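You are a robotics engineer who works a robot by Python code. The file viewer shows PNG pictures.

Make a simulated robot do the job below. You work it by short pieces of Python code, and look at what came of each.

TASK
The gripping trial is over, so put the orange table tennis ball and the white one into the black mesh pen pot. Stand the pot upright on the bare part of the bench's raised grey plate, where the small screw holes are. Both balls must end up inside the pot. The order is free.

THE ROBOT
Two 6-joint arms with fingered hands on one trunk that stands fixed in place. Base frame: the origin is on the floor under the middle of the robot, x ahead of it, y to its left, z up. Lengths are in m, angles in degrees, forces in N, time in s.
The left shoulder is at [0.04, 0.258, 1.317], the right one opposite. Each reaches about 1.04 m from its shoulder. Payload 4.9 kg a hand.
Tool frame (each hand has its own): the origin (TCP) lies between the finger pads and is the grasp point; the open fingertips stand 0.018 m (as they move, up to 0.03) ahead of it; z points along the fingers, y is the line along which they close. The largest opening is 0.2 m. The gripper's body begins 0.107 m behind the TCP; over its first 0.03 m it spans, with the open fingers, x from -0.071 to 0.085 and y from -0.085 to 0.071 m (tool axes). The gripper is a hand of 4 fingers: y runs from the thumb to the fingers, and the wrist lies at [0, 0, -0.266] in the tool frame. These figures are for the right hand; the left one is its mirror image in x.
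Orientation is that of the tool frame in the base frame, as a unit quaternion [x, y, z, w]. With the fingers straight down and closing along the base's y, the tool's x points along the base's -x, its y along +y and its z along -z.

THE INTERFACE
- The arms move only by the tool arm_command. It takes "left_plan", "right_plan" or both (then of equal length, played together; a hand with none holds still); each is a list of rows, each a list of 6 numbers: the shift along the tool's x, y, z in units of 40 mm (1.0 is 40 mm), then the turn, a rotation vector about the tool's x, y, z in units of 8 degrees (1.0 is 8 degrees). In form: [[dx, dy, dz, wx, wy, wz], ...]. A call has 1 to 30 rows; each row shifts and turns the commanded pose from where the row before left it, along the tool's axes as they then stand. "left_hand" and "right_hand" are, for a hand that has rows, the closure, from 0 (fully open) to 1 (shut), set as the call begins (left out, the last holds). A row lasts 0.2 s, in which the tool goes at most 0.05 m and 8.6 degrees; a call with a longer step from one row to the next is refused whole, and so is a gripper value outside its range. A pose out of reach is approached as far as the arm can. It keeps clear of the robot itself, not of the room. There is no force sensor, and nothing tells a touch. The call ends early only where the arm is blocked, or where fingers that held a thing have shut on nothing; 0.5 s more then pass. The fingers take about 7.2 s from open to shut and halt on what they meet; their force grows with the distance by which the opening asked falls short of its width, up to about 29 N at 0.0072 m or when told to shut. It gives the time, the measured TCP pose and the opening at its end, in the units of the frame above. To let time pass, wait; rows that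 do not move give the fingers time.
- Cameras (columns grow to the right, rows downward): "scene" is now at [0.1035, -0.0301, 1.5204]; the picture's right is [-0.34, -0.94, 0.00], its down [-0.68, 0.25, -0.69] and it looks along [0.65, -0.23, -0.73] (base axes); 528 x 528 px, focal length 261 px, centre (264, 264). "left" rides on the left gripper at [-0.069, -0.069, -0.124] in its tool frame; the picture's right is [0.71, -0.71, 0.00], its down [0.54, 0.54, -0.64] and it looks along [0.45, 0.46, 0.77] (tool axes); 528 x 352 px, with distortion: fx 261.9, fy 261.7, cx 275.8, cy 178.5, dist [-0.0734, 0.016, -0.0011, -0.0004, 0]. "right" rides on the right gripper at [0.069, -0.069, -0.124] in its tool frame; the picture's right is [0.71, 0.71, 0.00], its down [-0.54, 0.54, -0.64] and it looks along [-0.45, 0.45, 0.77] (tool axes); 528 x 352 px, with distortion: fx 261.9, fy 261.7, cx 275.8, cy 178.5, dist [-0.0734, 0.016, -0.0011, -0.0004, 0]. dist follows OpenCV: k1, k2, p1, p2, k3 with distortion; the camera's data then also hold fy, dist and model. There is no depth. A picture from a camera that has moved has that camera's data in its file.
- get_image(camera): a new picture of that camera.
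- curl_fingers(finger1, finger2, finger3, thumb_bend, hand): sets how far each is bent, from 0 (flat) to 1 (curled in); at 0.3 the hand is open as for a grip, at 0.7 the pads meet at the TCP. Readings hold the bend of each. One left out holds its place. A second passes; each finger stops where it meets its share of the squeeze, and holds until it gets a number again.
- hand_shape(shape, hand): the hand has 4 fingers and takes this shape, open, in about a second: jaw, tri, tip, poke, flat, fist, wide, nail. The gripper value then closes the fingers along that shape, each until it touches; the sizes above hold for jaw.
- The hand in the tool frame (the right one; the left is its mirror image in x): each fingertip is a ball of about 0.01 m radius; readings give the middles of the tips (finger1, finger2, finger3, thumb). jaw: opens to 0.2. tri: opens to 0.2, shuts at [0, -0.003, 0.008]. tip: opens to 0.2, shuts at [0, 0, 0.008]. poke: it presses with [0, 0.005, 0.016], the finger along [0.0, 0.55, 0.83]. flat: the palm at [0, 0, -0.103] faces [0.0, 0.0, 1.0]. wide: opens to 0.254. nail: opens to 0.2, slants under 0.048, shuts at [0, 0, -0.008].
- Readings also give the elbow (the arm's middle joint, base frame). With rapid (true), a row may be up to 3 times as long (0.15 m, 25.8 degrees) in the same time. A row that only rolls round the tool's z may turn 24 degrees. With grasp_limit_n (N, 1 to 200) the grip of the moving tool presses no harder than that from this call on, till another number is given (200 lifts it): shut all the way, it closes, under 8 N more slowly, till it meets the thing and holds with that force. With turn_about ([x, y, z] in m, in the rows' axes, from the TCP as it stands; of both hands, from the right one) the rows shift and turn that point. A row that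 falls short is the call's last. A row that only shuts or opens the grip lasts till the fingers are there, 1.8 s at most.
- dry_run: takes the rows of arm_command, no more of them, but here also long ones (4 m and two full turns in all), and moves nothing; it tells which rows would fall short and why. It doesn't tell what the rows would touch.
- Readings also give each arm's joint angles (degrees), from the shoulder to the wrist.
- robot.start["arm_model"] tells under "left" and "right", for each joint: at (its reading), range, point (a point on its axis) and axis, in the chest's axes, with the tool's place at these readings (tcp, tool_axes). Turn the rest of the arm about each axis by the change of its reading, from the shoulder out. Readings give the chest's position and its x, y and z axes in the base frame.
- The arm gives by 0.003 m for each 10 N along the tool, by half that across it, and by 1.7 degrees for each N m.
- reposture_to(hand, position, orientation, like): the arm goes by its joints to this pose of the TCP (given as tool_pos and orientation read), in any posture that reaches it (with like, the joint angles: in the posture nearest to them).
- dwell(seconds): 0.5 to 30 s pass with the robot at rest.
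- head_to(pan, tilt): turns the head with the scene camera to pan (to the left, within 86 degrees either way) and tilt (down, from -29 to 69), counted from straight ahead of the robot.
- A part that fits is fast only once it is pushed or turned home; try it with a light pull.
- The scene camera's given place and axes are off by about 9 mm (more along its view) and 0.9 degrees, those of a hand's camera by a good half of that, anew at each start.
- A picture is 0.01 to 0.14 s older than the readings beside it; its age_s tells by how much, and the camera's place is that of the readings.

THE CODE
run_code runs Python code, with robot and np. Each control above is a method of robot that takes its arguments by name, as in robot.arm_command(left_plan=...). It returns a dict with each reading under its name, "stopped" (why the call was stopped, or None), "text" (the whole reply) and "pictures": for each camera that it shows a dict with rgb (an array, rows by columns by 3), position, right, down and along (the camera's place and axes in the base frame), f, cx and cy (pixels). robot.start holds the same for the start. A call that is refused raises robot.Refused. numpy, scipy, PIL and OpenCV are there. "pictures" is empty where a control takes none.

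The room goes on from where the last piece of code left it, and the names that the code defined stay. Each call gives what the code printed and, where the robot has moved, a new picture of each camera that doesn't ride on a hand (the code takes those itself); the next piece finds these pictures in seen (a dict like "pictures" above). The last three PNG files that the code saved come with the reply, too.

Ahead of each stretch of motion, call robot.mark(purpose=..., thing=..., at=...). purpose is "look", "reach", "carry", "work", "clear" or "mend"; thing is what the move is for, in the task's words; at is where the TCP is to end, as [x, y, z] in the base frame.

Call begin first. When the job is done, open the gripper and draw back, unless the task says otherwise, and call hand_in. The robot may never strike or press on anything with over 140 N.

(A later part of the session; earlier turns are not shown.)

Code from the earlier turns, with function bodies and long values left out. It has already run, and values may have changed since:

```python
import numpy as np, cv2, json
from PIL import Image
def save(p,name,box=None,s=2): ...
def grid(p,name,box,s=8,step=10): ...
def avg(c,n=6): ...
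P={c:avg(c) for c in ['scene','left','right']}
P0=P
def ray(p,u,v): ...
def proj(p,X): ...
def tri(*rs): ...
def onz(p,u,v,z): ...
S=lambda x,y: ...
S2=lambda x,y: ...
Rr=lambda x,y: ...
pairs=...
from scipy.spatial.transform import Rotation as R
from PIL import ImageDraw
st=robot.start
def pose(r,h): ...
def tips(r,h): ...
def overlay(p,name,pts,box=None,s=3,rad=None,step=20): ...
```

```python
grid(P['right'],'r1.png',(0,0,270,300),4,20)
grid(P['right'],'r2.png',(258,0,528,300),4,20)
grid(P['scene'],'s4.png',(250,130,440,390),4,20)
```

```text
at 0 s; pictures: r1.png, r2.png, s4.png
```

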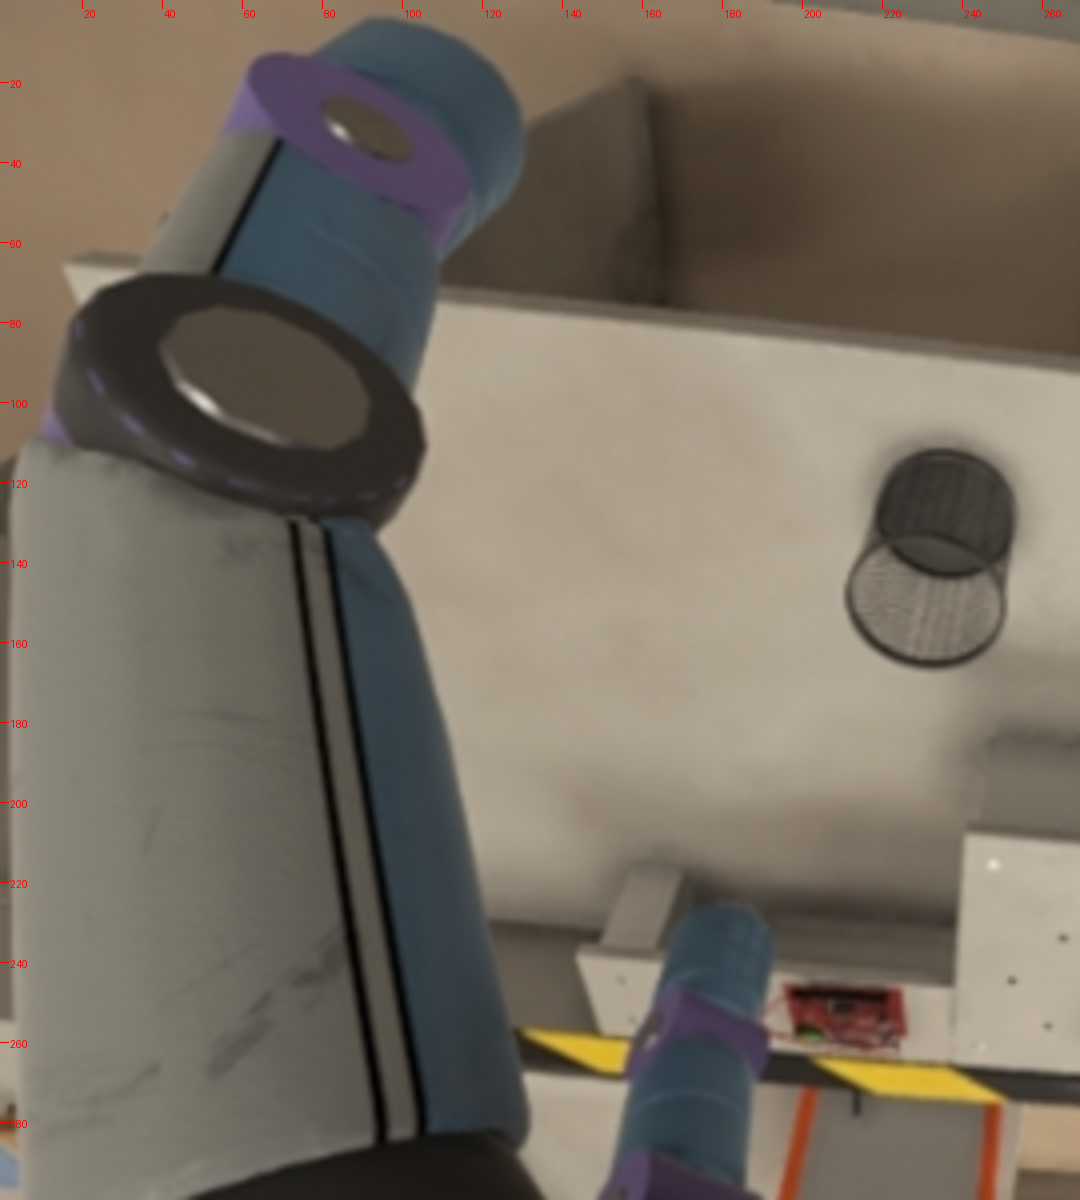

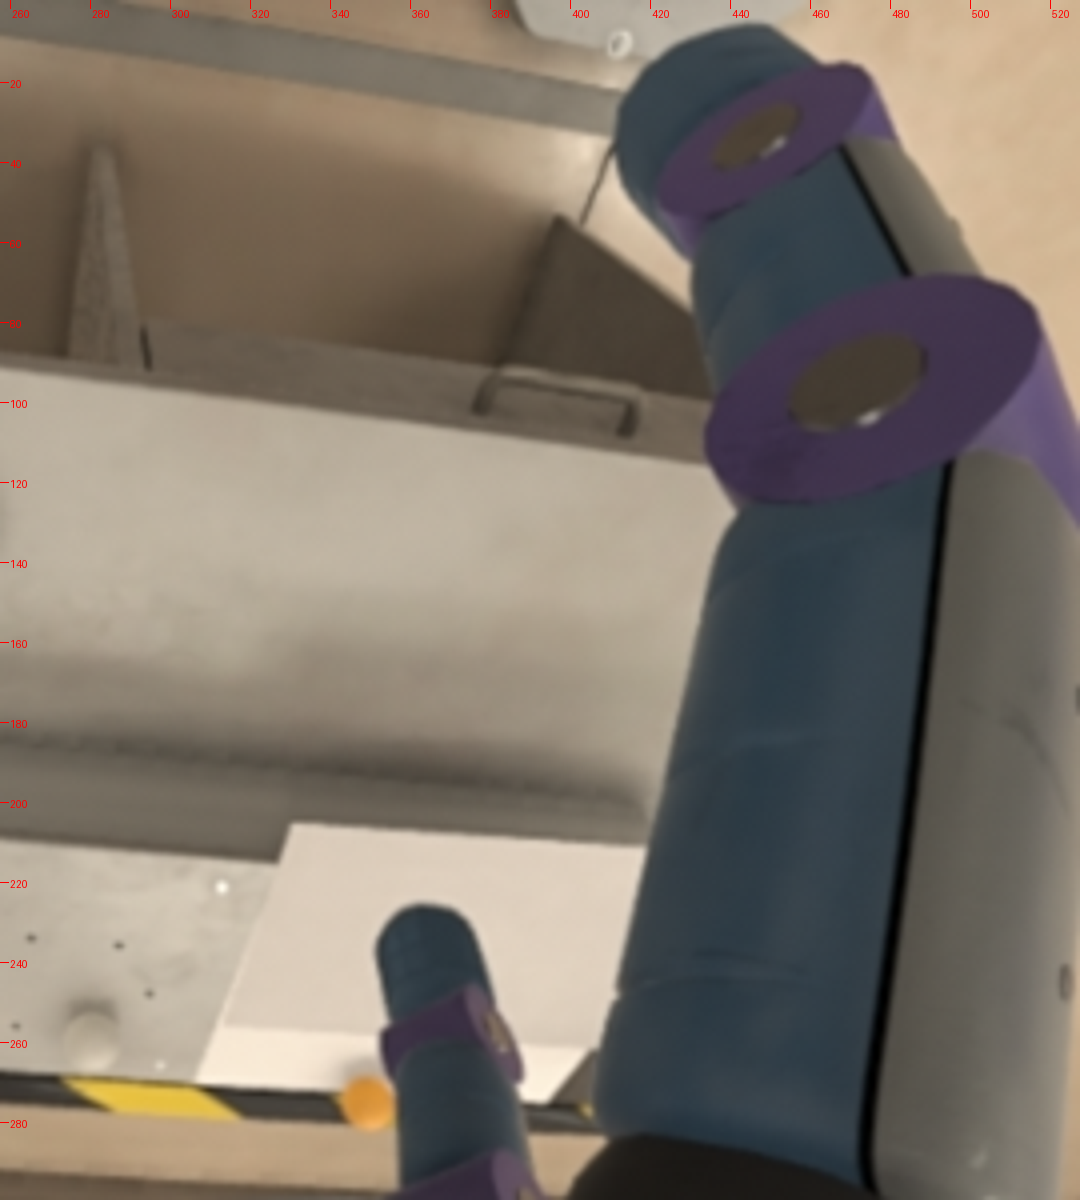

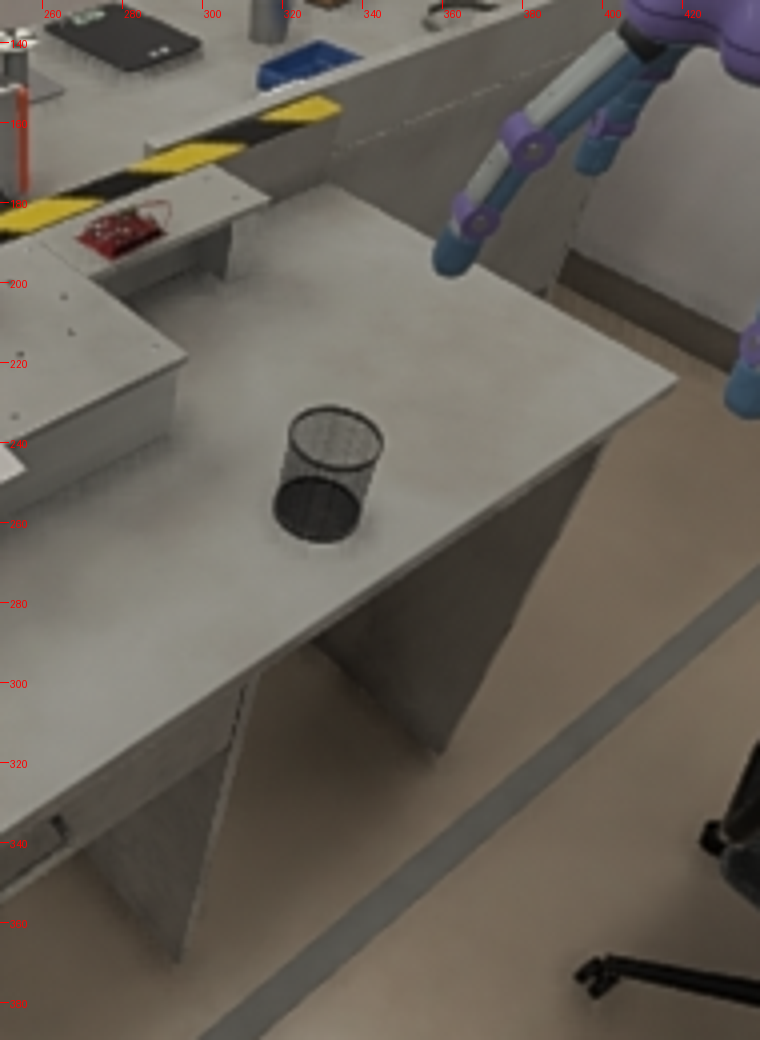

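```python
grid(P['left'],'l1.png',(0,0,270,330),4,20)
grid(P['left'],'l2.png',(258,0,528,330),4,20)
grid(P['right'],'r3.png',(130,210,420,352),4,20)
```

```text
at 0 s; pictures: l1.png, l2.png, r3.png
```

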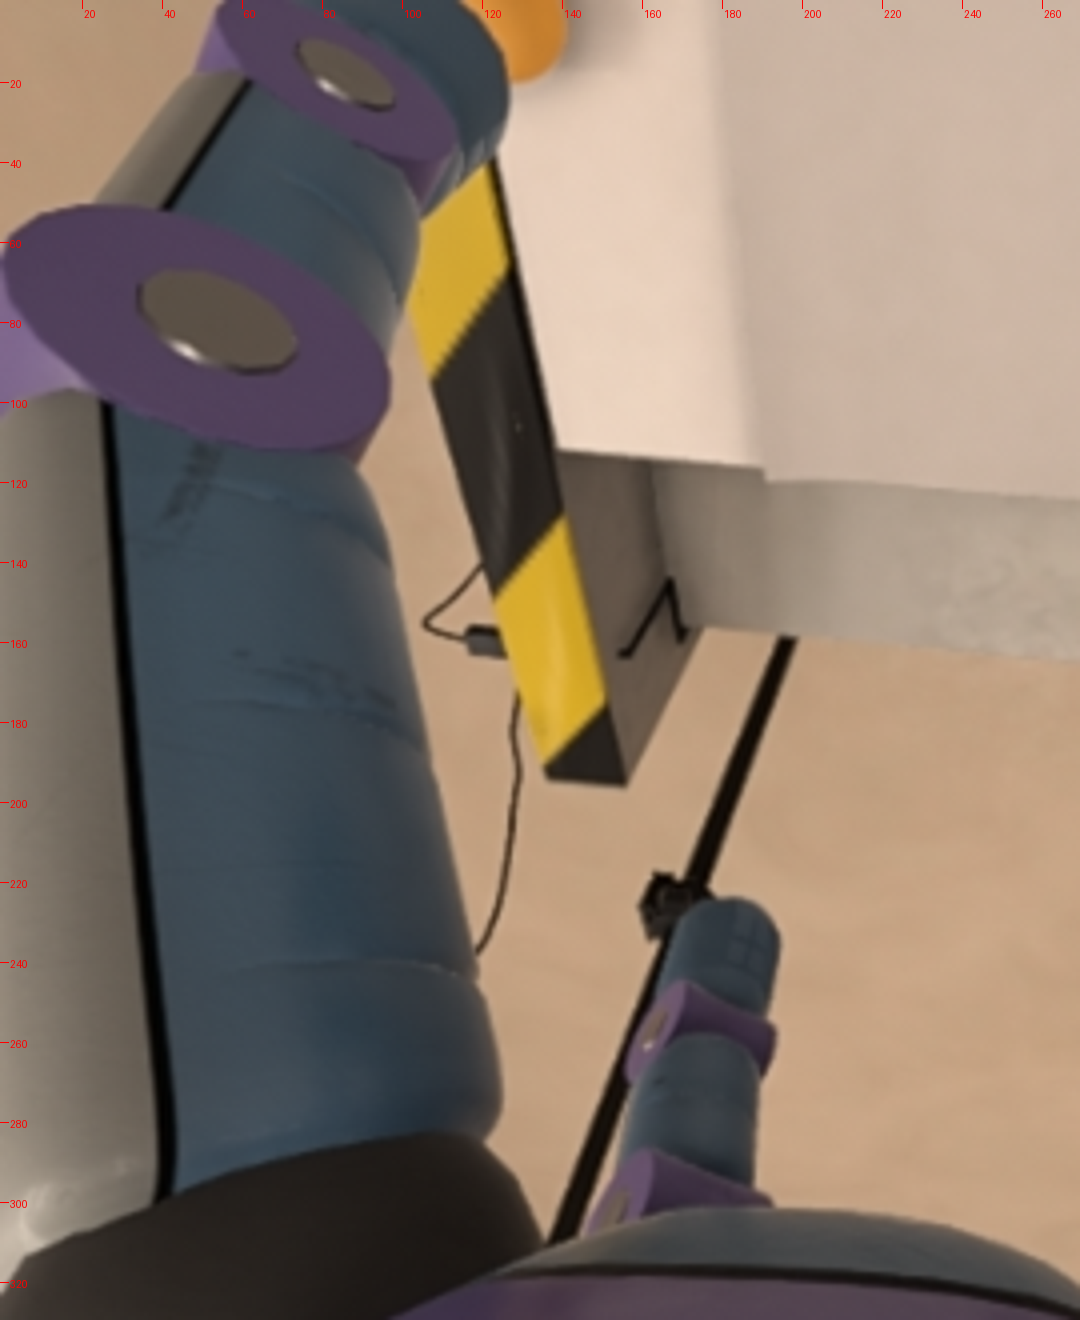

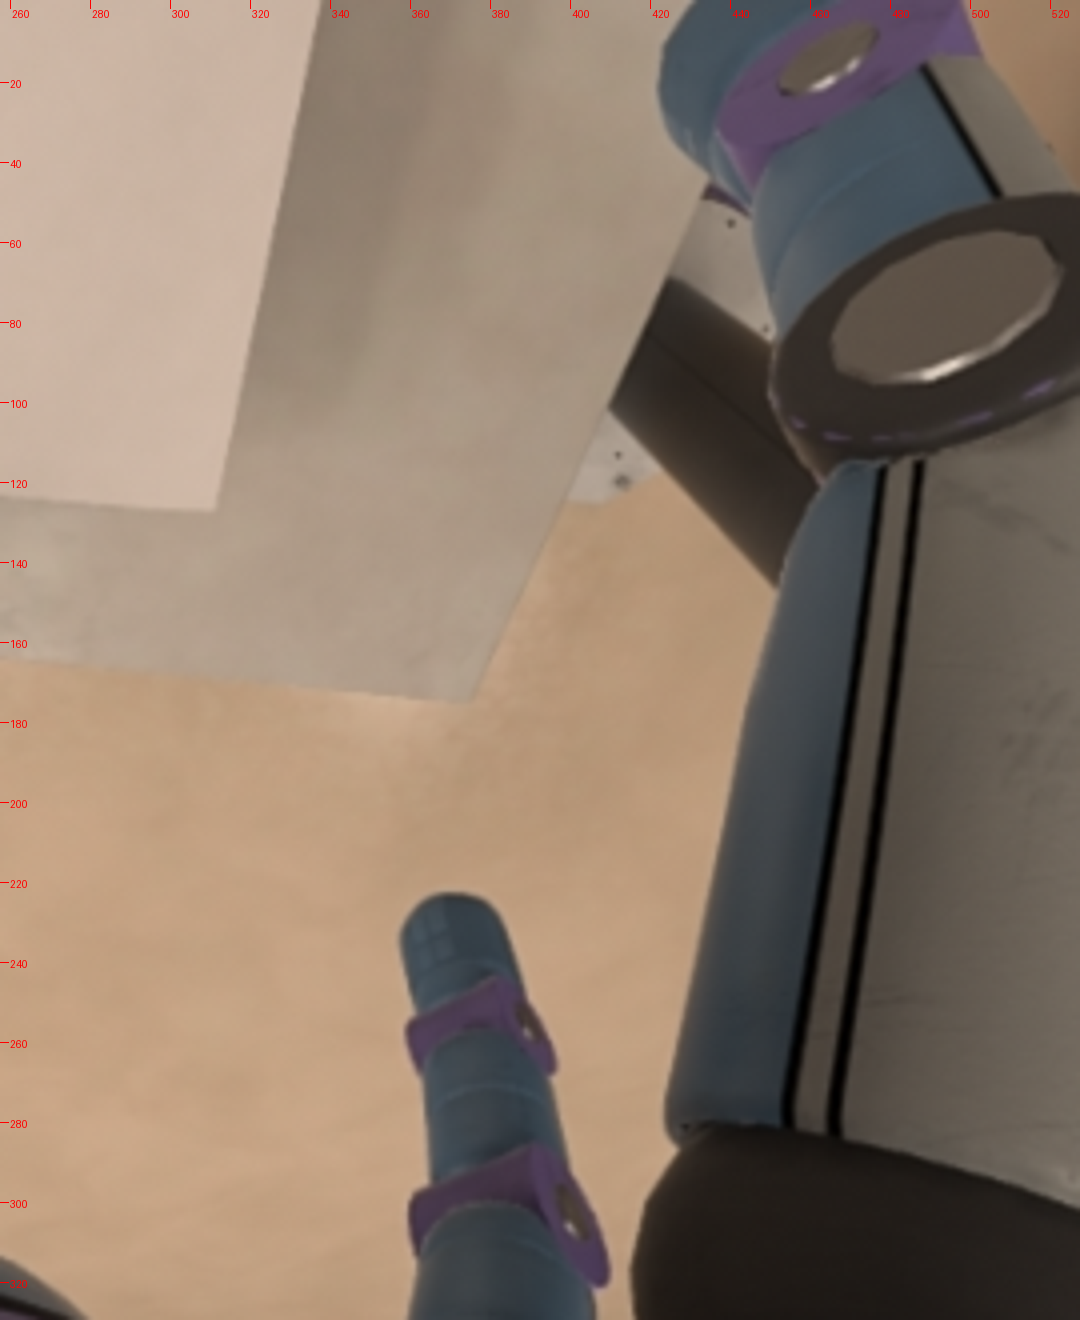

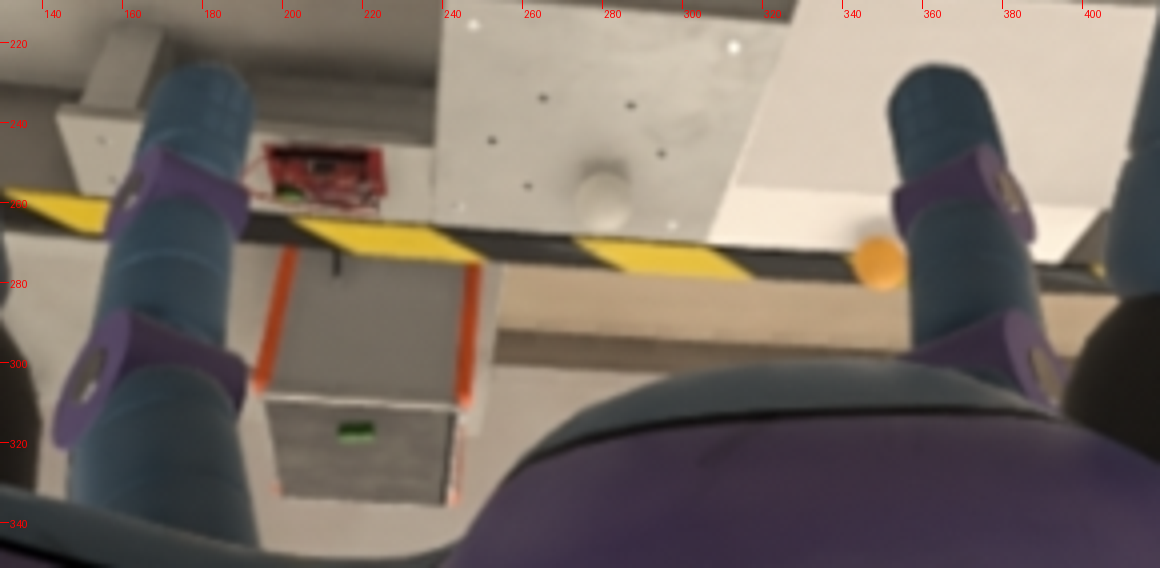

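```python
from scipy.optimize import least_squares
def Z(x0,y0,s): return lambda x,y:(x0+x/s-.5,y0+y/s-.5)
sA=Z(120,135,10);sB=Z(350,150,9);s3=Z(50,220,4);s4=Z(250,130,4);r1=Z(0,0,4);r2=Z(258,0,4);r3=Z(130,210,4);l1=r1;l2=r2
F={'s0':('scene',P0['scene']),'l0':('left',P0['left']),'r0':('right',P0['right'])}
obs=[] # frame, name, uv, sigma
for k,(a,b) in pairs.items():
    sg=1.5 if k in('boxbot',) else (0.7 if k in('potbot','pottop','sheetBR','fold','white') else 0.4)
    obs+= [('s0',k,a,sg),('r0',k,b,sg)]
obs+=[('s0','tabFR',s4(679,379),.5),('r0','tabFR',r1(62,265),.7),
('s0','shelfFR',S(943,76),.5),('r0','shelfFR',r1(577,953),.5),
('s0','legM',s4(178,963),1),('r0','legM',r2(103,148),1),
('s0','legR',s4(440,757),1),('r0','legR',r1(635,78),1.5),
('s0','green',sA(1151,153),.5),('r0','green',r3(356,431),.5),
('s0','bolt',s3(729,1019),.7),('r0','bolt',r2(620,43),.7),
('s0','sheetBL',S2(150,441),.5),('l0','sheetBL',l1(556,449),.5),('r0','sheetBL',r3(1060,263),.7),
('s0','sheetFL',S2(440,882),.5),('l0','sheetFL',l2(216,511),.5),
('s0','tabFL',s3(431,722),.7),('l0','tabFL',l2(472,702),.7),
('s0','railF',s3(105,157),.7),('l0','railF',l1(627,786),.7),
('s0','railB',s3(94,125),.7),('l0','railB',l1(547,778),.7),
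('s0','st1',s3(190,123),.7),('l0','st1',l1(605,705),.7),
('s0','st2',s3(318,73),.7),('l0','st2',l1(563,515),.7),
('s0','st3',s3(246,67),.7),('l0','st3',l1(495,600),.7),
]
ex=np.array([1.,0,0]);ey=np.array([0,1.,0]);ez=np.array([0,0,1.])
# finger landmarks: frame, hand, radial dir, kind(0 tip,1 distal pin,2 mid pin,3 thumb mid pin), uv, sigma
fo=[('r0','right',-ey,1,r1(367,130),1),('r0','right',-ey,3,r1(265,378),2),('r0','right',ex,1,r2(757,136),1),('r0','right',ex,2,r2(858,381),1.5),
('r0','right',-ex,1,r3(130,194),.7),('r0','right',-ex,2,r3(92,373),.7),('r0','right',ey,1,r3(1007,193),.7),('r0','right',ey,2,r3(1046,372),1),
('r0','right',-ex,0,r1(724,955),1),('r0','right',ey,0,r2(427,955),1),
('l0','left',-ex,1,l1(346,74),1),('l0','left',-ex,2,l1(217,321),1.5),('l0','left',-ey,1,l2(828,60),1),('l0','left',-ey,3,l2(947,307),2),
('l0','left',ey,1,l1(654,1030),.7),('l0','left',ey,2,l1(615,1215),1.2),('l0','left',ex,1,l2(528,1022),.7),('l0','left',ex,2,l2(572,1212),.7),
('l0','left',ey,0,l1(730,948),1),('l0','left',ex,0,l2(452,943),1),
('s0','left',ey,0,sA(168,415),.5),('s0','left',ex,0,sA(496,680),.5),('s0','left',-ex,0,sA(705,220),.5),('s0','left',-ey,0,sA(1057,428),.5),
('s0','left',ey,1,sA(137,340),.5),('s0','left',ey,2,sA(131,180),.5),('s0','left',-ey,1,sA(1026,349),.5),('s0','left',-ey,3,sA(944,187),.5),
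('s0','right',ey,0,sB(120,395),.6),('s0','right',-ex,0,sB(435,175),.6),('s0','right',ex,0,sB(792,708),.6),('s0','right',-ey,0,sB(1062,412),.6),
('s0','right',ey,1,sB(180,322),.5),('s0','right',ey,2,sB(300,160),.5),('s0','right',ex,1,sB(797,593),.5),('s0','right',ex,2,sB(864,381),.5),('s0','right',-ey,1,sB(1130,334),.6),('s0','right',-ey,3,sB(1174,171),.5)]
CN=['scene','left','right']
def corr(p,c):
    M=np.stack([p['right'],p['down'],p['along']],1).astype(float)
    M=R.from_matrix(M).as_matrix()
    M2=M@R.from_rotvec(c[:3]).as_matrix()
    q=dict(p);q['position']=np.array(p['position'])+M@c[3:];q['right'],q['down'],q['along']=M2.T
    return q
planes={'plate':(['h1','h2','h3','h4','h5','scrFR','scrFL','plateFR'],0.001),'table':(['tabFR','tabFL','boxbot'],0.001)}
sizeobs=[] # frame,name,angular radius,sigma
def BA(verbose=True):
    names=sorted({o[1] for o in obs})
    names=[n for n in names if sum(o[1]==n for o in obs)>1]
    X0=[tri(*[ray(F[o[0]][1],*o[2]) for o in obs if o[1]==n])[0] for n in names]
    fr=list(F)
    x0=np.r_[np.zeros(18),[0.11,0.008,0.105,0.012,-0.02,0.095,0.014,-0.06,0.016],[0.89,0.8],np.zeros(6*len(fr)),np.ravel(X0)]
    def un(x):
        cal={c:x[6*i:6*i+6] for i,c in enumerate(CN)}
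        fe={f:x[29+6*i:35+6*i] for i,f in enumerate(fr)}
        return cal,x[18:27],x[27:29],fe,dict(zip(names,x[29+6*len(fr):].reshape(-1,3)))
    def res(x,lab=False):
        cal,g,pl,fe,X=un(x);r=[];L=[]
        def add(l,v): v=np.atleast_1d(v);r.append(v);L.append((l,v))
        for c in CN:
            a,t=(0.9,0.009) if c=='scene' else (0.55,0.005)
            add(c,np.r_[cal[c][:3]/np.radians(a),cal[c][3:]/np.array([t,t,1.5*t])])
        for f in fr: add(f,np.r_[fe[f][:3]/np.radians(.1),fe[f][3:]/0.0007])
        C={f:corr(corr(F[f][1],cal[F[f][0]]),fe[f]) for f in fr}
        for f,n,uv,sg in obs:
            if n in X: add((f,n),(proj(C[f],X[n])[0]-uv)/sg)
        for f,n,a,sg in sizeobs:
            add((f,n,'size'),(np.arcsin(0.02/np.linalg.norm(X[n]-C[f]['position']))-a)/sg)
        for f,h,e,k,uv,sg in fo:
            p,q=pose(st,h);n=np.cross(ez,e);s=np.sign(q.inv().apply(C[f]['position']-p)@n)
            rr,t,z=[(g[0],0,g[1]),g[2:5],g[5:8],(g[5],g[8],g[7])][k]
            add((f,h,tuple(e),k),(proj(C[f],p+q.apply(rr*e+t*s*n+z*ez))[0]-uv)/sg)
        add('tip',[(g[0]-.11)/.001,(g[1]-.008)/.0015])
        for i,(k,(ns,sg)) in enumerate(planes.items()):
            add(k,[(X[n][2]-pl[i])/sg for n in ns if n in X])
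        add('floor',[X['legM'][2]/.005,X['legR'][2]/.005])
        add('wb',(X['white'][2]-pl[0]-0.02)/.001)
        add('sheet',[(X[n][2]-pl[0]-0.001)/.002 for n in ['sheetFR','sheetBR','sheetFL','sheetBL','fold']])
        return L if lab else np.concatenate(r)
    s=least_squares(res,x0,loss='soft_l1',f_scale=2,x_scale=0.01)
    cal,g,pl,fe,X=un(s.x)
    cov=np.linalg.inv(s.jac.T@s.jac);sd=un(np.sqrt(np.diag(cov)))
    if verbose:
        print('cost',s.cost,len(s.fun)-len(s.x))
        for c in CN: print(c,np.degrees(cal[c][:3]),cal[c][3:],'sd',np.degrees(sd[0][c][:3]),sd[0][c][3:])
        print(g,pl)
        for n in names: print(n,X[n],sd[4][n])
        for l,v in res(s.x,True):
            if np.abs(v).max()>2.2: print('big',l,v)
    return cal,pl,X,fe
cal,pl,X,fe=BA()
```

```text
cost 16.782320764852585 118
scene [-0.847   0.8659  0.4358] [-0.0015  0.0085  0.0067] sd [0.1704 0.153  0.1183] [0.0017 0.0019 0.0014]
left [-0.199  -0.0544  0.4106] [-0.0002  0.0021  0.0016] sd [0.1673 0.1761 0.1376] [0.0008 0.0012 0.0014]
right [ 0.0429  0.242  -0.1954] [ 0.002   0.0004 -0.004 ] sd [0.1382 0.1568 0.1343] [0.0008 0.0012 0.0014]
[ 0.1103  0.0078  0.1065  0.0097 -0.0179  0.0929  0.0105 -0.0569  0.0105] [0.8955 0.796 ]
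bolt [0.2365 0.0621 0.041 ] [0.003  0.0036 0.0115]
boxbot [ 0.8128 -0.4232  0.7959] [0.0055 0.0037 0.0036]
fold [ 0.9128 -0.1716  0.8972] [0.0035 0.0021 0.0027]
green [ 1.314  -0.341   0.9567] [0.0076 0.0019 0.004 ]
h1 [ 0.9768 -0.3105  0.8956] [0.0027 0.0014 0.0023]
h2 [ 0.9346 -0.3539  0.8955] [0.0026 0.0013 0.0022]
h3 [ 0.8755 -0.3393  0.8955] [0.0023 0.0012 0.0022]
h4 [ 0.8604 -0.2811  0.8954] [0.0022 0.0012 0.0022]
h5 [ 0.9016 -0.2379  0.8957] [0.0024 0.0013 0.0022]
legM [ 0.5676 -0.399  -0.0012] [0.0045 0.0043 0.0049]
legR [ 0.7183 -0.9487 -0.0008] [0.006  0.0063 0.005 ]
orange [ 0.9393 -0.0304  0.9171] [0.0031 0.0017 0.0028]
plateFR [ 0.8052 -0.4313  0.8954] [0.002  0.0012 0.0022]
potbot [ 0.6551 -0.5039  0.8015] [0.0034 0.0017 0.0052]
pottop [ 0.6552 -0.5036  0.8916] [0.0031 0.0015 0.0043]
railB [0.9038 0.3419 0.8957] [0.0025 0.0032 0.0036]
railF [0.8613 0.3304 0.8954] [0.0022 0.003  0.0034]
scrFL [ 0.7783 -0.2466  0.8957] [0.0019 0.0012 0.0022]
scrFR [ 0.8258 -0.4063  0.8956] [0.0021 0.0012 0.0022]
sheetBL [0.9132 0.1349 0.8963] [0.0017 0.0016 0.0025]
sheetBR [ 0.9926 -0.1529  0.8965] [0.0039 0.0022 0.0027]
sheetFL [0.6247 0.0495 0.8948] [0.0012 0.0011 0.0023]
sheetFR [ 0.7108 -0.2353  0.8952] [0.0018 0.0012 0.0023]
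shelfFR [ 1.0284 -0.6421  0.8971] [0.0064 0.0024 0.0046]
st1 [0.8767 0.2681 0.9006] [0.0023 0.0032 0.0038]
st2 [0.9077 0.1669 0.896 ] [0.0023 0.0026 0.0039]
st3 [0.9337 0.2244 0.8993] [0.0025 0.0029 0.0038]
tabFL [0.374  0.1506 0.796 ] [0.0016 0.0017 0.0034]
tabFR [ 0.6968 -0.9775  0.7959] [0.003  0.0038 0.0036]
white [ 0.946  -0.2632  0.9154] [0.0034 0.0019 0.0023]
at 0 s; pictures: none, as the robot has not moved
```

```python
AM=st['arm_model'];CH=np.array(st['chest position'])
def fk(h,q):
    m=AM[h];Rm=np.eye(3);t=np.zeros(3);pts=[]
    for i in range(7):
        a=np.array(m['axis'][i]);p=np.array(m['point'][i]);pts.append(Rm@p+t+CH)
        if np.linalg.norm(a)<.5: continue
        Ri=R.from_rotvec(a/np.linalg.norm(a)*np.radians(q[i]-m['at'][i])).as_matrix()
        t=Rm@(p-Ri@p)+t;Rm=Rm@Ri
    return Rm@np.array(m['tcp'])+t+CH,R.from_matrix(Rm@np.array(m['tool_axes']).T),pts
IDX=[0,1,3,4,5,6]
def ik(h,p,q,q0):
    rg=np.array(AM[h]['range'])[IDX]
    def full(x): v=np.zeros(7);v[IDX]=x;return v
    def f(x):
        P_,Q,_=fk(h,full(x));return np.r_[(P_-p)*1000,np.degrees((Q*q.inv()).as_rotvec())*3]
    s=least_squares(f,np.clip(np.array(q0,float)[IDX],rg[:,0]+.01,rg[:,1]-.01),bounds=(rg[:,0],rg[:,1]))
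    return full(s.x),np.linalg.norm(s.fun)
def ori(head,pitch,roll=0):
    # tool z at heading/pitch below the horizon; camera on the right side; finger1+finger2 are the lower pair
    h,p=np.radians([head,pitch]);z=np.array([np.cos(h)*np.cos(p),np.sin(h)*np.cos(p),-np.sin(p)])
    a=np.array([np.sin(h),-np.cos(h),0]);b=np.cross(z,a)
    return R.from_matrix(np.stack([(a+b)/2**.5,(b-a)/2**.5,z],1))*R.from_euler('z',roll,degrees=True)
qr=np.array(st['right_joint angles'])
for e in [2,5,10,15,20,25,30]:
    q=qr.copy();q[3]=e;_,_,pts=fk('right',q);print(e,np.linalg.norm(pts[5]-pts[1]))
LOW=np.array([1,1,0])/2**.5
for nm,hd in [('white',0),('orange',14)]:
    for pit in [40,42,44,46,48,50,52,54,56]:
        q=ori(hd,pit);p=X[nm]-q.apply(LOW*0.016+ez*0.008)
        j,e=ik('right',p,q,[70,10,0,25,-100,60,90]);print(nm,pit,p,j.round(1),round(e,2))
C0={f:corr(corr(F[f][1],cal[F[f][0]]),fe[f]) for f in F}
print('tripod feet',onz(C0['s0'],87,398,0.01),onz(C0['s0'],169,412,0.01),[onz(C0['s0'],130,368,z) for z in (0.15,0.25)],[onz(C0['s0'],37,275,z) for z in (0.8,.9,1.0)])
```

```text
2 0.7721537650845858
5 0.7732515754400635
10 0.7739045811137859
15 0.773085901866644
20 0.7707971008344299
25 0.7670425482201505
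30 0.7618294132581673
white 40 [ 0.9501 -0.2632  0.9328] [  50.8    5.4    0.    39.3 -164.    44.9   11.9] 39.38
white 42 [ 0.9507 -0.2632  0.9327] [  53.8    5.5    0.    35.1 -164.    46.3   11. ] 41.3
white 44 [ 0.9513 -0.2632  0.9325] [  73.2    4.1    0.     2.  -164.    37.3   11.5] 35.44
white 46 [ 0.9519 -0.2632  0.9323] [  73.4    4.3    0.     2.  -164.    38.7   11. ] 35.43
white 48 [ 0.9525 -0.2632  0.9321] [  73.6    4.5    0.     2.  -164.    40.    10.5] 36.08
white 50 [ 0.9531 -0.2632  0.9318] [  73.7    4.6    0.     2.  -164.    41.2   10.1] 37.37
white 52 [ 0.9536 -0.2632  0.9316] [  73.9    4.8    0.     2.  -164.    42.4    9.8] 39.25
white 54 [ 0.9542 -0.2632  0.9313] [  74.     4.9    0.     2.  -164.    43.5    9.5] 41.67
white 56 [ 0.9547 -0.2632  0.931 ] [  74.1    5.1    0.     2.  -164.    44.5    9.2] 44.53
orange 40 [ 0.9434 -0.0294  0.9345] [  71.7  -10.4    0.     2.  -164.    28.7   11.3] 29.59
orange 42 [ 0.944  -0.0292  0.9344] [  72.   -10.2    0.     2.  -164.    30.4   10.7] 30.75
orange 44 [ 0.9445 -0.0291  0.9342] [  72.3  -10.     0.     2.  -164.    32.    10.2] 32.51
orange 46 [ 0.9451 -0.0289  0.934 ] [  72.5   -9.8    0.     2.  -164.    33.5    9.7] 34.82
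orange 48 [ 0.9457 -0.0288  0.9338] [  72.7   -9.7    0.     2.  -164.    34.9    9.3] 37.6
orange 50 [ 0.9462 -0.0287  0.9336] [  72.9   -9.5    0.     2.  -164.    36.2    9. ] 40.77
orange 52 [ 0.9468 -0.0285  0.9333] [  73.1   -9.3    0.     2.  -164.    37.4    8.6] 44.26
orange 54 [ 0.9473 -0.0284  0.933 ] [  73.3   -9.2    0.     2.  -164.    38.6    8.4] 48.01
orange 56 [ 0.9479 -0.0283  0.9327] [  73.4   -9.     0.     2.  -164.    39.7    8.1] 51.97
tripod feet [0.8135 0.6915 0.01  ] [0.5935 0.2958 0.01  ] [array([0.8255, 0.4279, 0.15  ]), array([0.7723, 0.3944, 0.25  ])] [array([0.9389, 0.5053, 0.8   ]), array([0.8211, 0.4301, 0.9   ]), array([0.7032, 0.3549, 1.    ])]
at 0 s; pictures: none, as the robot has not moved
```

```python
from scipy.ndimage import map_coordinates
from scipy.optimize import minimize
def circ(c,r,n=72):
    t=np.linspace(0,2*np.pi,n,endpoint=False);return np.array(c)+r*np.stack([np.cos(t),np.sin(t),0*t],1)
def samp(p,pts):
    uv=proj(p,pts);return map_coordinates(p['rgb'].astype(float).mean(2),[uv[:,1],uv[:,0]],order=1,mode='nearest')
def rimcost(x,cams): return sum(samp(c,circ(x[:3],x[3])).mean() for c in cams)
cams=[C0['s0'],C0['r0']]
x0=np.array([.655,-.5036,.893,.04])
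s=minimize(rimcost,x0,args=(cams,),method='Nelder-Mead',options=dict(initial_simplex=np.vstack([x0,x0+np.eye(4)*.002]),xatol=1e-5));rim=s.x;print(rim)
x0=np.array([.655,-.5036,.80,.04])
s=minimize(lambda x:sum(samp(c,circ(x[:3],x[3]-.002)).mean()-samp(c,circ(x[:3],x[3]+.002)).mean() for c in cams),x0,method='Nelder-Mead',options=dict(initial_simplex=np.vstack([x0,x0+np.eye(4)*.002]),xatol=1e-5));bot=s.x;print(bot)
pts=list(circ(rim[:3],rim[3],24))+list(circ(bot[:3],bot[3],24))
overlay(C0['s0'],'s.png',pts,(305,220,360,275),14,None,10)
overlay(C0['r0'],'r.png',pts,(200,100,270,175),11,None,10)
```

```text
[ 0.6552 -0.5029  0.8915  0.0392]
[ 0.6553 -0.5028  0.8035  0.0421]
at 0 s; pictures: s.png, r.png
```

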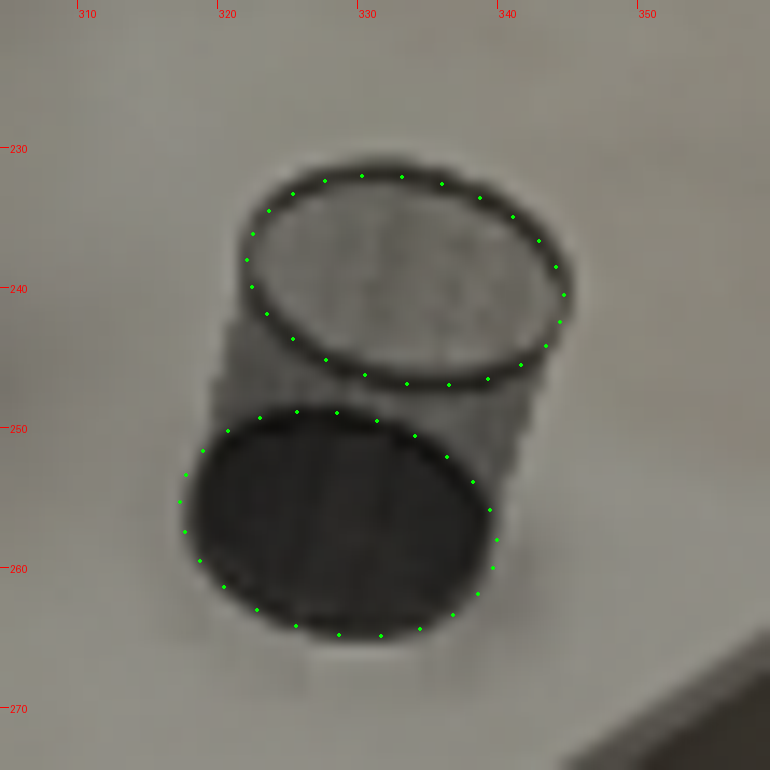

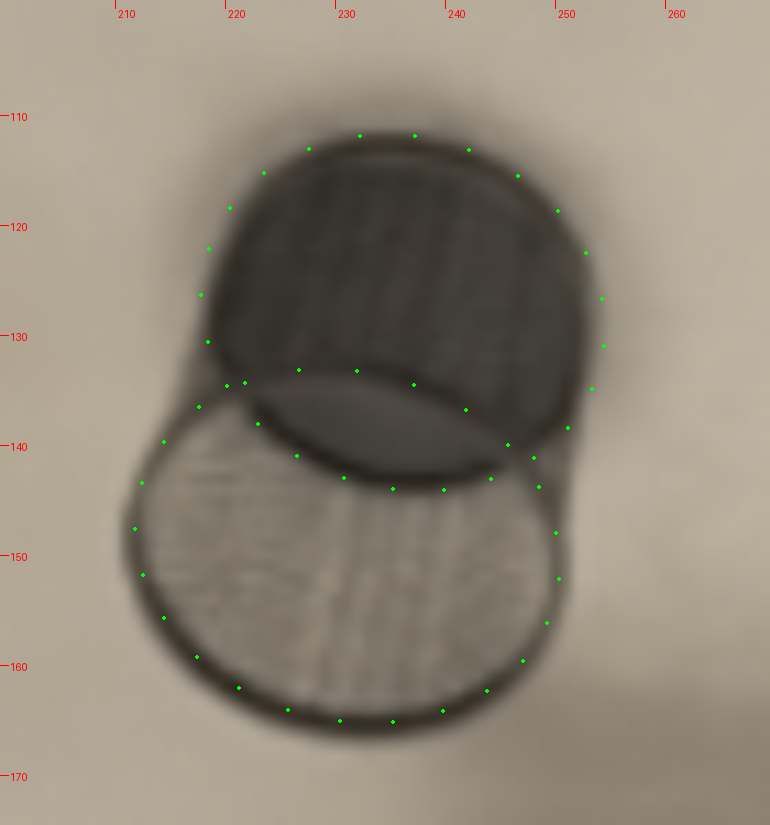

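```python
rng=np.random.default_rng(0)
def allik(h,p,q,n=30):
    rg=np.array(AM[h]['range']);out=[]
    for _ in range(n):
        j,e=ik(h,p,q,rng.uniform(rg[:,0],rg[:,1]))
        if e<.5 and not any(np.abs(j-o).max()<2 for o in out): out.append(j)
    return out
for nm,hd,pit in [('white',0,50),('orange',14,44)]:
    q=ori(hd,pit);p=X[nm]-q.apply(LOW*0.016+ez*0.008);print(nm)
    for j in allik('right',p,q):print('  ',j.round(1),fk('right',j)[2][3])
for nm,p,q in [('pot',[.655,-.503,.87],ori(-20,67)),('potv',[.655,-.503,.92],ori(-20,90)),('plate',[.91,-.296,.975],ori(-2,65)),('start',*pose(st,'right'))]:
    print(nm)
    for j in allik('right',np.array(p),q):print('  ',j.round(1),fk('right',j)[2][3])
```

```text
white
   [  61.8    0.5    0.    28.2   16.2  -58.4 -119.9] [ 0.3843 -0.2602  1.1684]
orange
   [  61.6  -14.     0.    24.6    7.2  -47.7 -124.4] [ 0.374  -0.1665  1.1725]
   [ 61.6 -14.    0.   24.6 162.3  47.6  30.7] [ 0.374  -0.1664  1.1726]
pot
   [  17.9   31.     0.    89.6   55.8 -103.6  -83.7] [ 0.1696 -0.4491  1.0217]
potv
   [  39.7   26.5    0.    68.3   76.7 -141.7  -69.9] [ 0.2783 -0.4238  1.0799]
   [ 39.7  26.5   0.   68.3 146.2 141.7  -0.3] [ 0.2783 -0.4237  1.0799]
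plate
   [ 68.5   2.7   0.   27.  157.1  83.6  20.4] [ 0.3989 -0.2746  1.21  ]
   [  68.5    2.7    0.    27.    25.3  -83.7 -111.3] [ 0.3989 -0.2747  1.21  ]
start
   [   7.6  113.5    0.   110.4 -100.   108.2   95.7] [ 0.0528 -0.5992  1.4682]
   [   7.6  113.6    0.   110.4  149.3 -108.2  -15.1] [ 0.0528 -0.5991  1.4684]
at 0 s; pictures: none, as the robot has not moved
```

```python
from scipy.spatial.transform import Slerp
from scipy.interpolate import CubicSpline,PchipInterpolator
def rows_from(p0,q0,ps,qs):
    rows=[];p,q=np.array(p0,float),q0
    for a,b in zip(ps,qs):
        rows.append([float(v) for v in np.r_[q.inv().apply(a-p)/0.04,np.degrees((q.inv()*b).as_rotvec())/8]]);p,q=a,b
    return rows
def ease(n): t=np.arange(1,n+1)/n;return .5-.5*np.cos(np.pi*t)
def bez(ctrl,s):
    c=np.array(ctrl,float);t=np.linspace(0,1,400)[:,None,None];b=np.repeat(c[None],400,0)
    while b.shape[1]>1:b=b[:,:-1]*(1-t)+b[:,1:]*t
    b=b[:,0];L=np.r_[0,np.cumsum(np.linalg.norm(np.diff(b,axis=0),axis=1))]+np.arange(400)*1e-12
    return np.stack([np.interp(s*L[-1],L,b[:,i]) for i in range(3)],1)
def path(p0,q0,ctrl,q1,n,rs=(0,1)):
    s=ease(n);ps=bez([p0]+list(ctrl),s)
    u=np.clip((np.arange(1,n+1)/n-rs[0])/(rs[1]-rs[0]),0,1);u=.5-.5*np.cos(np.pi*u)
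    qs=Slerp([0,1],R.concatenate([q0,q1]))(u);qs=[qs[i] for i in range(n)]
    rows=rows_from(p0,q0,ps,qs);a=np.array(rows)
    print('max step',np.linalg.norm(a[:,:3],axis=1).max()*.04,np.linalg.norm(a[:,3:],axis=1).max()*8)
    return rows,ps,qs
pl0,ql0=pose(st,'left');pr0,qr0=pose(st,'right')
rowsL,_,_=path(pl0,ql0,[[0.45,0.22,1.2]],ql0,16)
print(robot.dry_run(left_plan=rowsL)['text'])
qw=ori(0,52);pw=X['white']-qw.apply(LOW*0.016+ez*0.008)
rowsR,_,_=path(pr0,qr0,[pw-qw.apply(ez*.09)],qw,24)
print(robot.dry_run(right_plan=rowsR)['text'])
print([j.round(1) for j in allik('left',np.array([0.45,0.22,1.2]),ql0)])
```

```text
max step 0.038364990494663 0.0
left hand would fall short: row 2, 3, 4, 5, 6, 7, 8, 9, 10, 11, 12, 13, 14, 15 (row 2: joint 2, 3 at its end (1 is at the shoulder); short by 0.013 m and 0.0 degrees; no clear posture reaches the last pose from here; it does with the tool turned by [-28.0, -12.0, 0.0] degrees about the base axes)
left fingertips at the last pose, as now bent (base frame): [[0.551, 0.178, 1.193], [0.49, 0.321, 1.193], [0.347, 0.26, 1.193], [0.408, 0.117, 1.193]]
max step 0.03630252297861524 4.9329972531266275
right hand would fall short: row 9, 10, 11, 12, 13, 14, 15, 16, 17, 18, 19, 20, 21, 23 (row 9: joint 2 at its end (1 is at the shoulder); short by 0.022 m and 3.0 degrees; another posture of the arm reaches the last pose)
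right fingertips at the last pose, as now bent (base frame): [[0.842, -0.341, 0.948], [0.842, -0.187, 0.948], [0.964, -0.188, 1.043], [0.964, -0.343, 1.043]]
[]
at 0 s; pictures: scene
```

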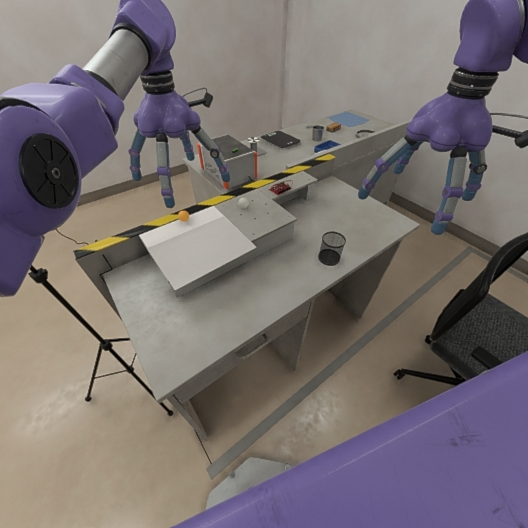

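```python
jl0=np.array(st['left_joint angles']);jr0=np.array(st['right_joint angles'])
def show(h,j0,j1,n=10):
    for t in np.linspace(0,1,n+1):
        p,q,pts=fk(h,j0+(j1-j0)*t);print('  %.1f'%t,p.round(3),'z',q.apply(ez).round(2),'wr',pts[5].round(2),'el',pts[3].round(2))
plT=np.array([0.52,0.2,1.06]);qlT=R.from_euler('y',-15,degrees=True)*ql0
sol=allik('left',plT,qlT);print([j.round(1) for j in sol])
jlT=min(sol,key=lambda j:np.abs(j-jl0).sum());show('left',jl0,jlT)
fs=[fk('left',jl0+(jlT-jl0)*t) for t in ease(18)];f0=fk('left',jl0)
rowsL=rows_from(f0[0],f0[1],[f[0] for f in fs],[f[1] for f in fs])
print(robot.dry_run(left_plan=rowsL)['text'])
for roll in [0,90,180,270]:
    q=ori(-10,58,roll);p=np.array([0.72,-0.38,1.10])
    for j in allik('right',p,q,20):
        print(roll,j.round(1),(j-jr0).round(0))
        if j[5]<0 and roll in(0,180): show('right',jr0,j)
```

```text
[]
Traceback (most recent call last):
  File "code13", line 8, in <module>
    jlT=min(sol,key=lambda j:np.abs(j-jl0).sum());show('left',jl0,jlT)
ValueError: min() iterable argument is empty
at 0 s; pictures: none, as the robot has not moved
```

```python
for p,t in [([0.55,0.18,1.06],25),([0.55,0.18,1.1],30),([0.52,0.2,1.06],30),([0.52,0.2,1.0],20)]:
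    q=R.from_euler('y',-t,degrees=True)*ql0
    print(p,t,[j.round(1) for j in allik('left',np.array(p),q,15)])
plT=np.array([0.53,0.2,1.06]);qlT=R.from_euler('y',-30,degrees=True)*ql0
sol=allik('left',plT,qlT);print([j.round(1) for j in sol])
jlT=min(sol,key=lambda j:np.abs(j-jl0).sum());show('left',jl0,jlT)
fs=[fk('left',jl0+(jlT-jl0)*t) for t in ease(18)];f0=fk('left',jl0)
rowsL=rows_from(f0[0],f0[1],[f[0] for f in fs],[f[1] for f in fs])
print(robot.dry_run(left_plan=rowsL)['text'])
for roll in [0,90,180,270]:
    q=ori(-10,58,roll);p=np.array([0.72,-0.38,1.10])
    for j in allik('right',p,q,20):
        print(roll,j.round(1),(j-jr0).round(0))
        if j[5]<0 and roll in(0,180): show('right',jr0,j)
```

```text
[0.55, 0.18, 1.06] 25 []
[0.55, 0.18, 1.1] 30 []
[0.52, 0.2, 1.06] 30 []
[0.52, 0.2, 1.0] 20 [array([  11.7,  -22.4,    0. ,  127.7,   44. , -158.1,  121.9])]
[]
Traceback (most recent call last):
  File "code14", line 7, in <module>
    jlT=min(sol,key=lambda j:np.abs(j-jl0).sum());show('left',jl0,jlT)
ValueError: min() iterable argument is empty
at 0 s; pictures: none, as the robot has not moved
```

```python
for x in [0.5,0.56,0.62]:
  for z in [1.0,1.04,1.08]:
    for t in [0,15,30,45]:
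        q=R.from_euler('y',-t,degrees=True)*ql0
        j,e=ik('left',np.array([x,0.2,z]),q,[40,-10,0,90,48,-126,136])
        if e<.5: print(x,z,t,j.round(1))
for roll in [0,90,180,270]:
    q=ori(-10,58,roll);p=np.array([0.74,-0.38,1.08])
    for j in allik('right',p,q,16):
        print(roll,j.round(1),(j-jr0).round(0))
        if j[5]<0 and roll in(0,180): show('right',jr0,j)
```

```text
0.56 1.0 30 [   9.1  -22.1    0.   127.4   26.5 -131.   102.2]
0.56 1.04 30 [  14.1  -23.     0.   128.5   31.7 -141.6  108.3]
0.62 1.0 15 [  27.7  -11.6    0.   105.8   61.5 -164.   138.9]
0.62 1.0 30 [  17.1  -15.5    0.   117.    31.2 -129.6  107.7]
0.62 1.0 45 [   5.2  -19.9    0.   124.6   15.7 -100.4   87.8]
0.62 1.04 30 [  21.5  -16.     0.   118.1   36.6 -139.1  113.5]
0.62 1.04 45 [   9.5  -21.3    0.   126.5   17.4 -108.2   90.3]
0.62 1.08 30 [  26.3  -16.2    0.   118.5   44.3 -150.3  121.8]
0.62 1.08 45 [  14.4  -22.3    0.   127.7   19.8 -116.4   93.6]
0 [  38.6   15.4    0.    94.9   55.5 -127.3  -81. ] [  31.  -98.    0.  -16.  156. -236. -177.]
  0.0 [ 0.439 -0.499  1.209] z [-0.  0. -1.] wr [ 0.44 -0.5   1.48] el [ 0.05 -0.6   1.47]
  0.1 [ 0.525 -0.433  1.222] z [ 0.32  0.34 -0.88] wr [ 0.44 -0.52  1.46] el [ 0.06 -0.62  1.41]
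  0.2 [ 0.602 -0.383  1.29 ] z [ 0.59  0.6  -0.55] wr [ 0.45 -0.54  1.43] el [ 0.07 -0.63  1.35]
  0.3 [ 0.659 -0.382  1.386] z [ 0.77  0.64 -0.09] wr [ 0.46 -0.55  1.41] el [ 0.08 -0.63  1.29]
  0.4 [ 0.696 -0.439  1.464] z [0.85 0.43 0.31] wr [ 0.47 -0.55  1.38] el [ 0.11 -0.62  1.23]
  0.5 [ 0.721 -0.529  1.484] z [0.88 0.06 0.47] wr [ 0.49 -0.54  1.36] el [ 0.13 -0.59  1.18]
  0.6 [ 0.743 -0.605  1.431] z [ 0.88 -0.3   0.36] wr [ 0.51 -0.52  1.33] el [ 0.16 -0.56  1.14]
  0.7 [ 0.764 -0.628  1.328] z [ 0.87 -0.5   0.04] wr [ 0.53 -0.5   1.32] el [ 0.2  -0.52  1.1 ]
  0.8 [ 0.774 -0.584  1.214] z [ 0.81 -0.47 -0.34] wr [ 0.56 -0.46  1.3 ] el [ 0.23 -0.47  1.08]
  0.9 [ 0.765 -0.49   1.126] z [ 0.69 -0.3  -0.66] wr [ 0.58 -0.41  1.3 ] el [ 0.26 -0.42  1.06]
  1.0 [ 0.74 -0.38  1.08] z [ 0.52 -0.09 -0.85] wr [ 0.6  -0.36  1.31] el [ 0.29 -0.36  1.06]
0 [ 38.6  15.4   0.   94.9 144.9 127.3   8.5] [ 31. -98.   0. -16. 245.  19. -88.]
90 [ 38.6  15.4   0.   94.9 144.9 127.3  98.5] [ 31. -98.   0. -16. 245.  19.   2.]
180 [  38.6   15.4    0.    94.9   55.5 -127.3   99. ] [  31.  -98.    0.  -16.  156. -236.    3.]
  0.0 [ 0.439 -0.499  1.209] z [-0.  0. -1.] wr [ 0.44 -0.5   1.48] el [ 0.05 -0.6   1.47]
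  0.1 [ 0.525 -0.433  1.222] z [ 0.32  0.34 -0.88] wr [ 0.44 -0.52  1.46] el [ 0.06 -0.62  1.41]
  0.2 [ 0.602 -0.383  1.29 ] z [ 0.59  0.6  -0.55] wr [ 0.45 -0.54  1.44] el [ 0.07 -0.63  1.35]
  0.3 [ 0.659 -0.382  1.386] z [ 0.77  0.64 -0.09] wr [ 0.46 -0.55  1.41] el [ 0.08 -0.63  1.29]
  0.4 [ 0.696 -0.439  1.464] z [0.85 0.43 0.31] wr [ 0.47 -0.55  1.38] el [ 0.11 -0.62  1.23]
  0.5 [ 0.721 -0.529  1.484] z [0.88 0.06 0.47] wr [ 0.49 -0.54  1.36] el [ 0.13 -0.59  1.18]
  0.6 [ 0.744 -0.605  1.431] z [ 0.88 -0.3   0.36] wr [ 0.51 -0.52  1.33] el [ 0.16 -0.56  1.14]
  0.7 [ 0.764 -0.628  1.328] z [ 0.87 -0.5   0.04] wr [ 0.53 -0.5   1.32] el [ 0.2  -0.52  1.1 ]
  0.8 [ 0.774 -0.584  1.214] z [ 0.81 -0.48 -0.34] wr [ 0.56 -0.46  1.3 ] el [ 0.23 -0.47  1.08]
  0.9 [ 0.765 -0.49   1.126] z [ 0.69 -0.3  -0.66] wr [ 0.58 -0.41  1.3 ] el [ 0.26 -0.42  1.06]
  1.0 [ 0.74 -0.38  1.08] z [ 0.52 -0.09 -0.85] wr [ 0.6  -0.36  1.31] el [ 0.29 -0.36  1.06]
180 [  38.6   15.4    0.    94.9  144.9  127.3 -171.5] [  31.  -98.    0.  -16.  245.   19. -268.]
270 [  38.6   15.4    0.    94.9   55.5 -127.3 -171. ] [  31.  -98.    0.  -16.  156. -236. -267.]
270 [ 38.6  15.4   0.   94.9 144.9 127.3 -81.5] [  31.  -98.    0.  -16.  245.   19. -178.]
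at 0 s; pictures: none, as the robot has not moved
```

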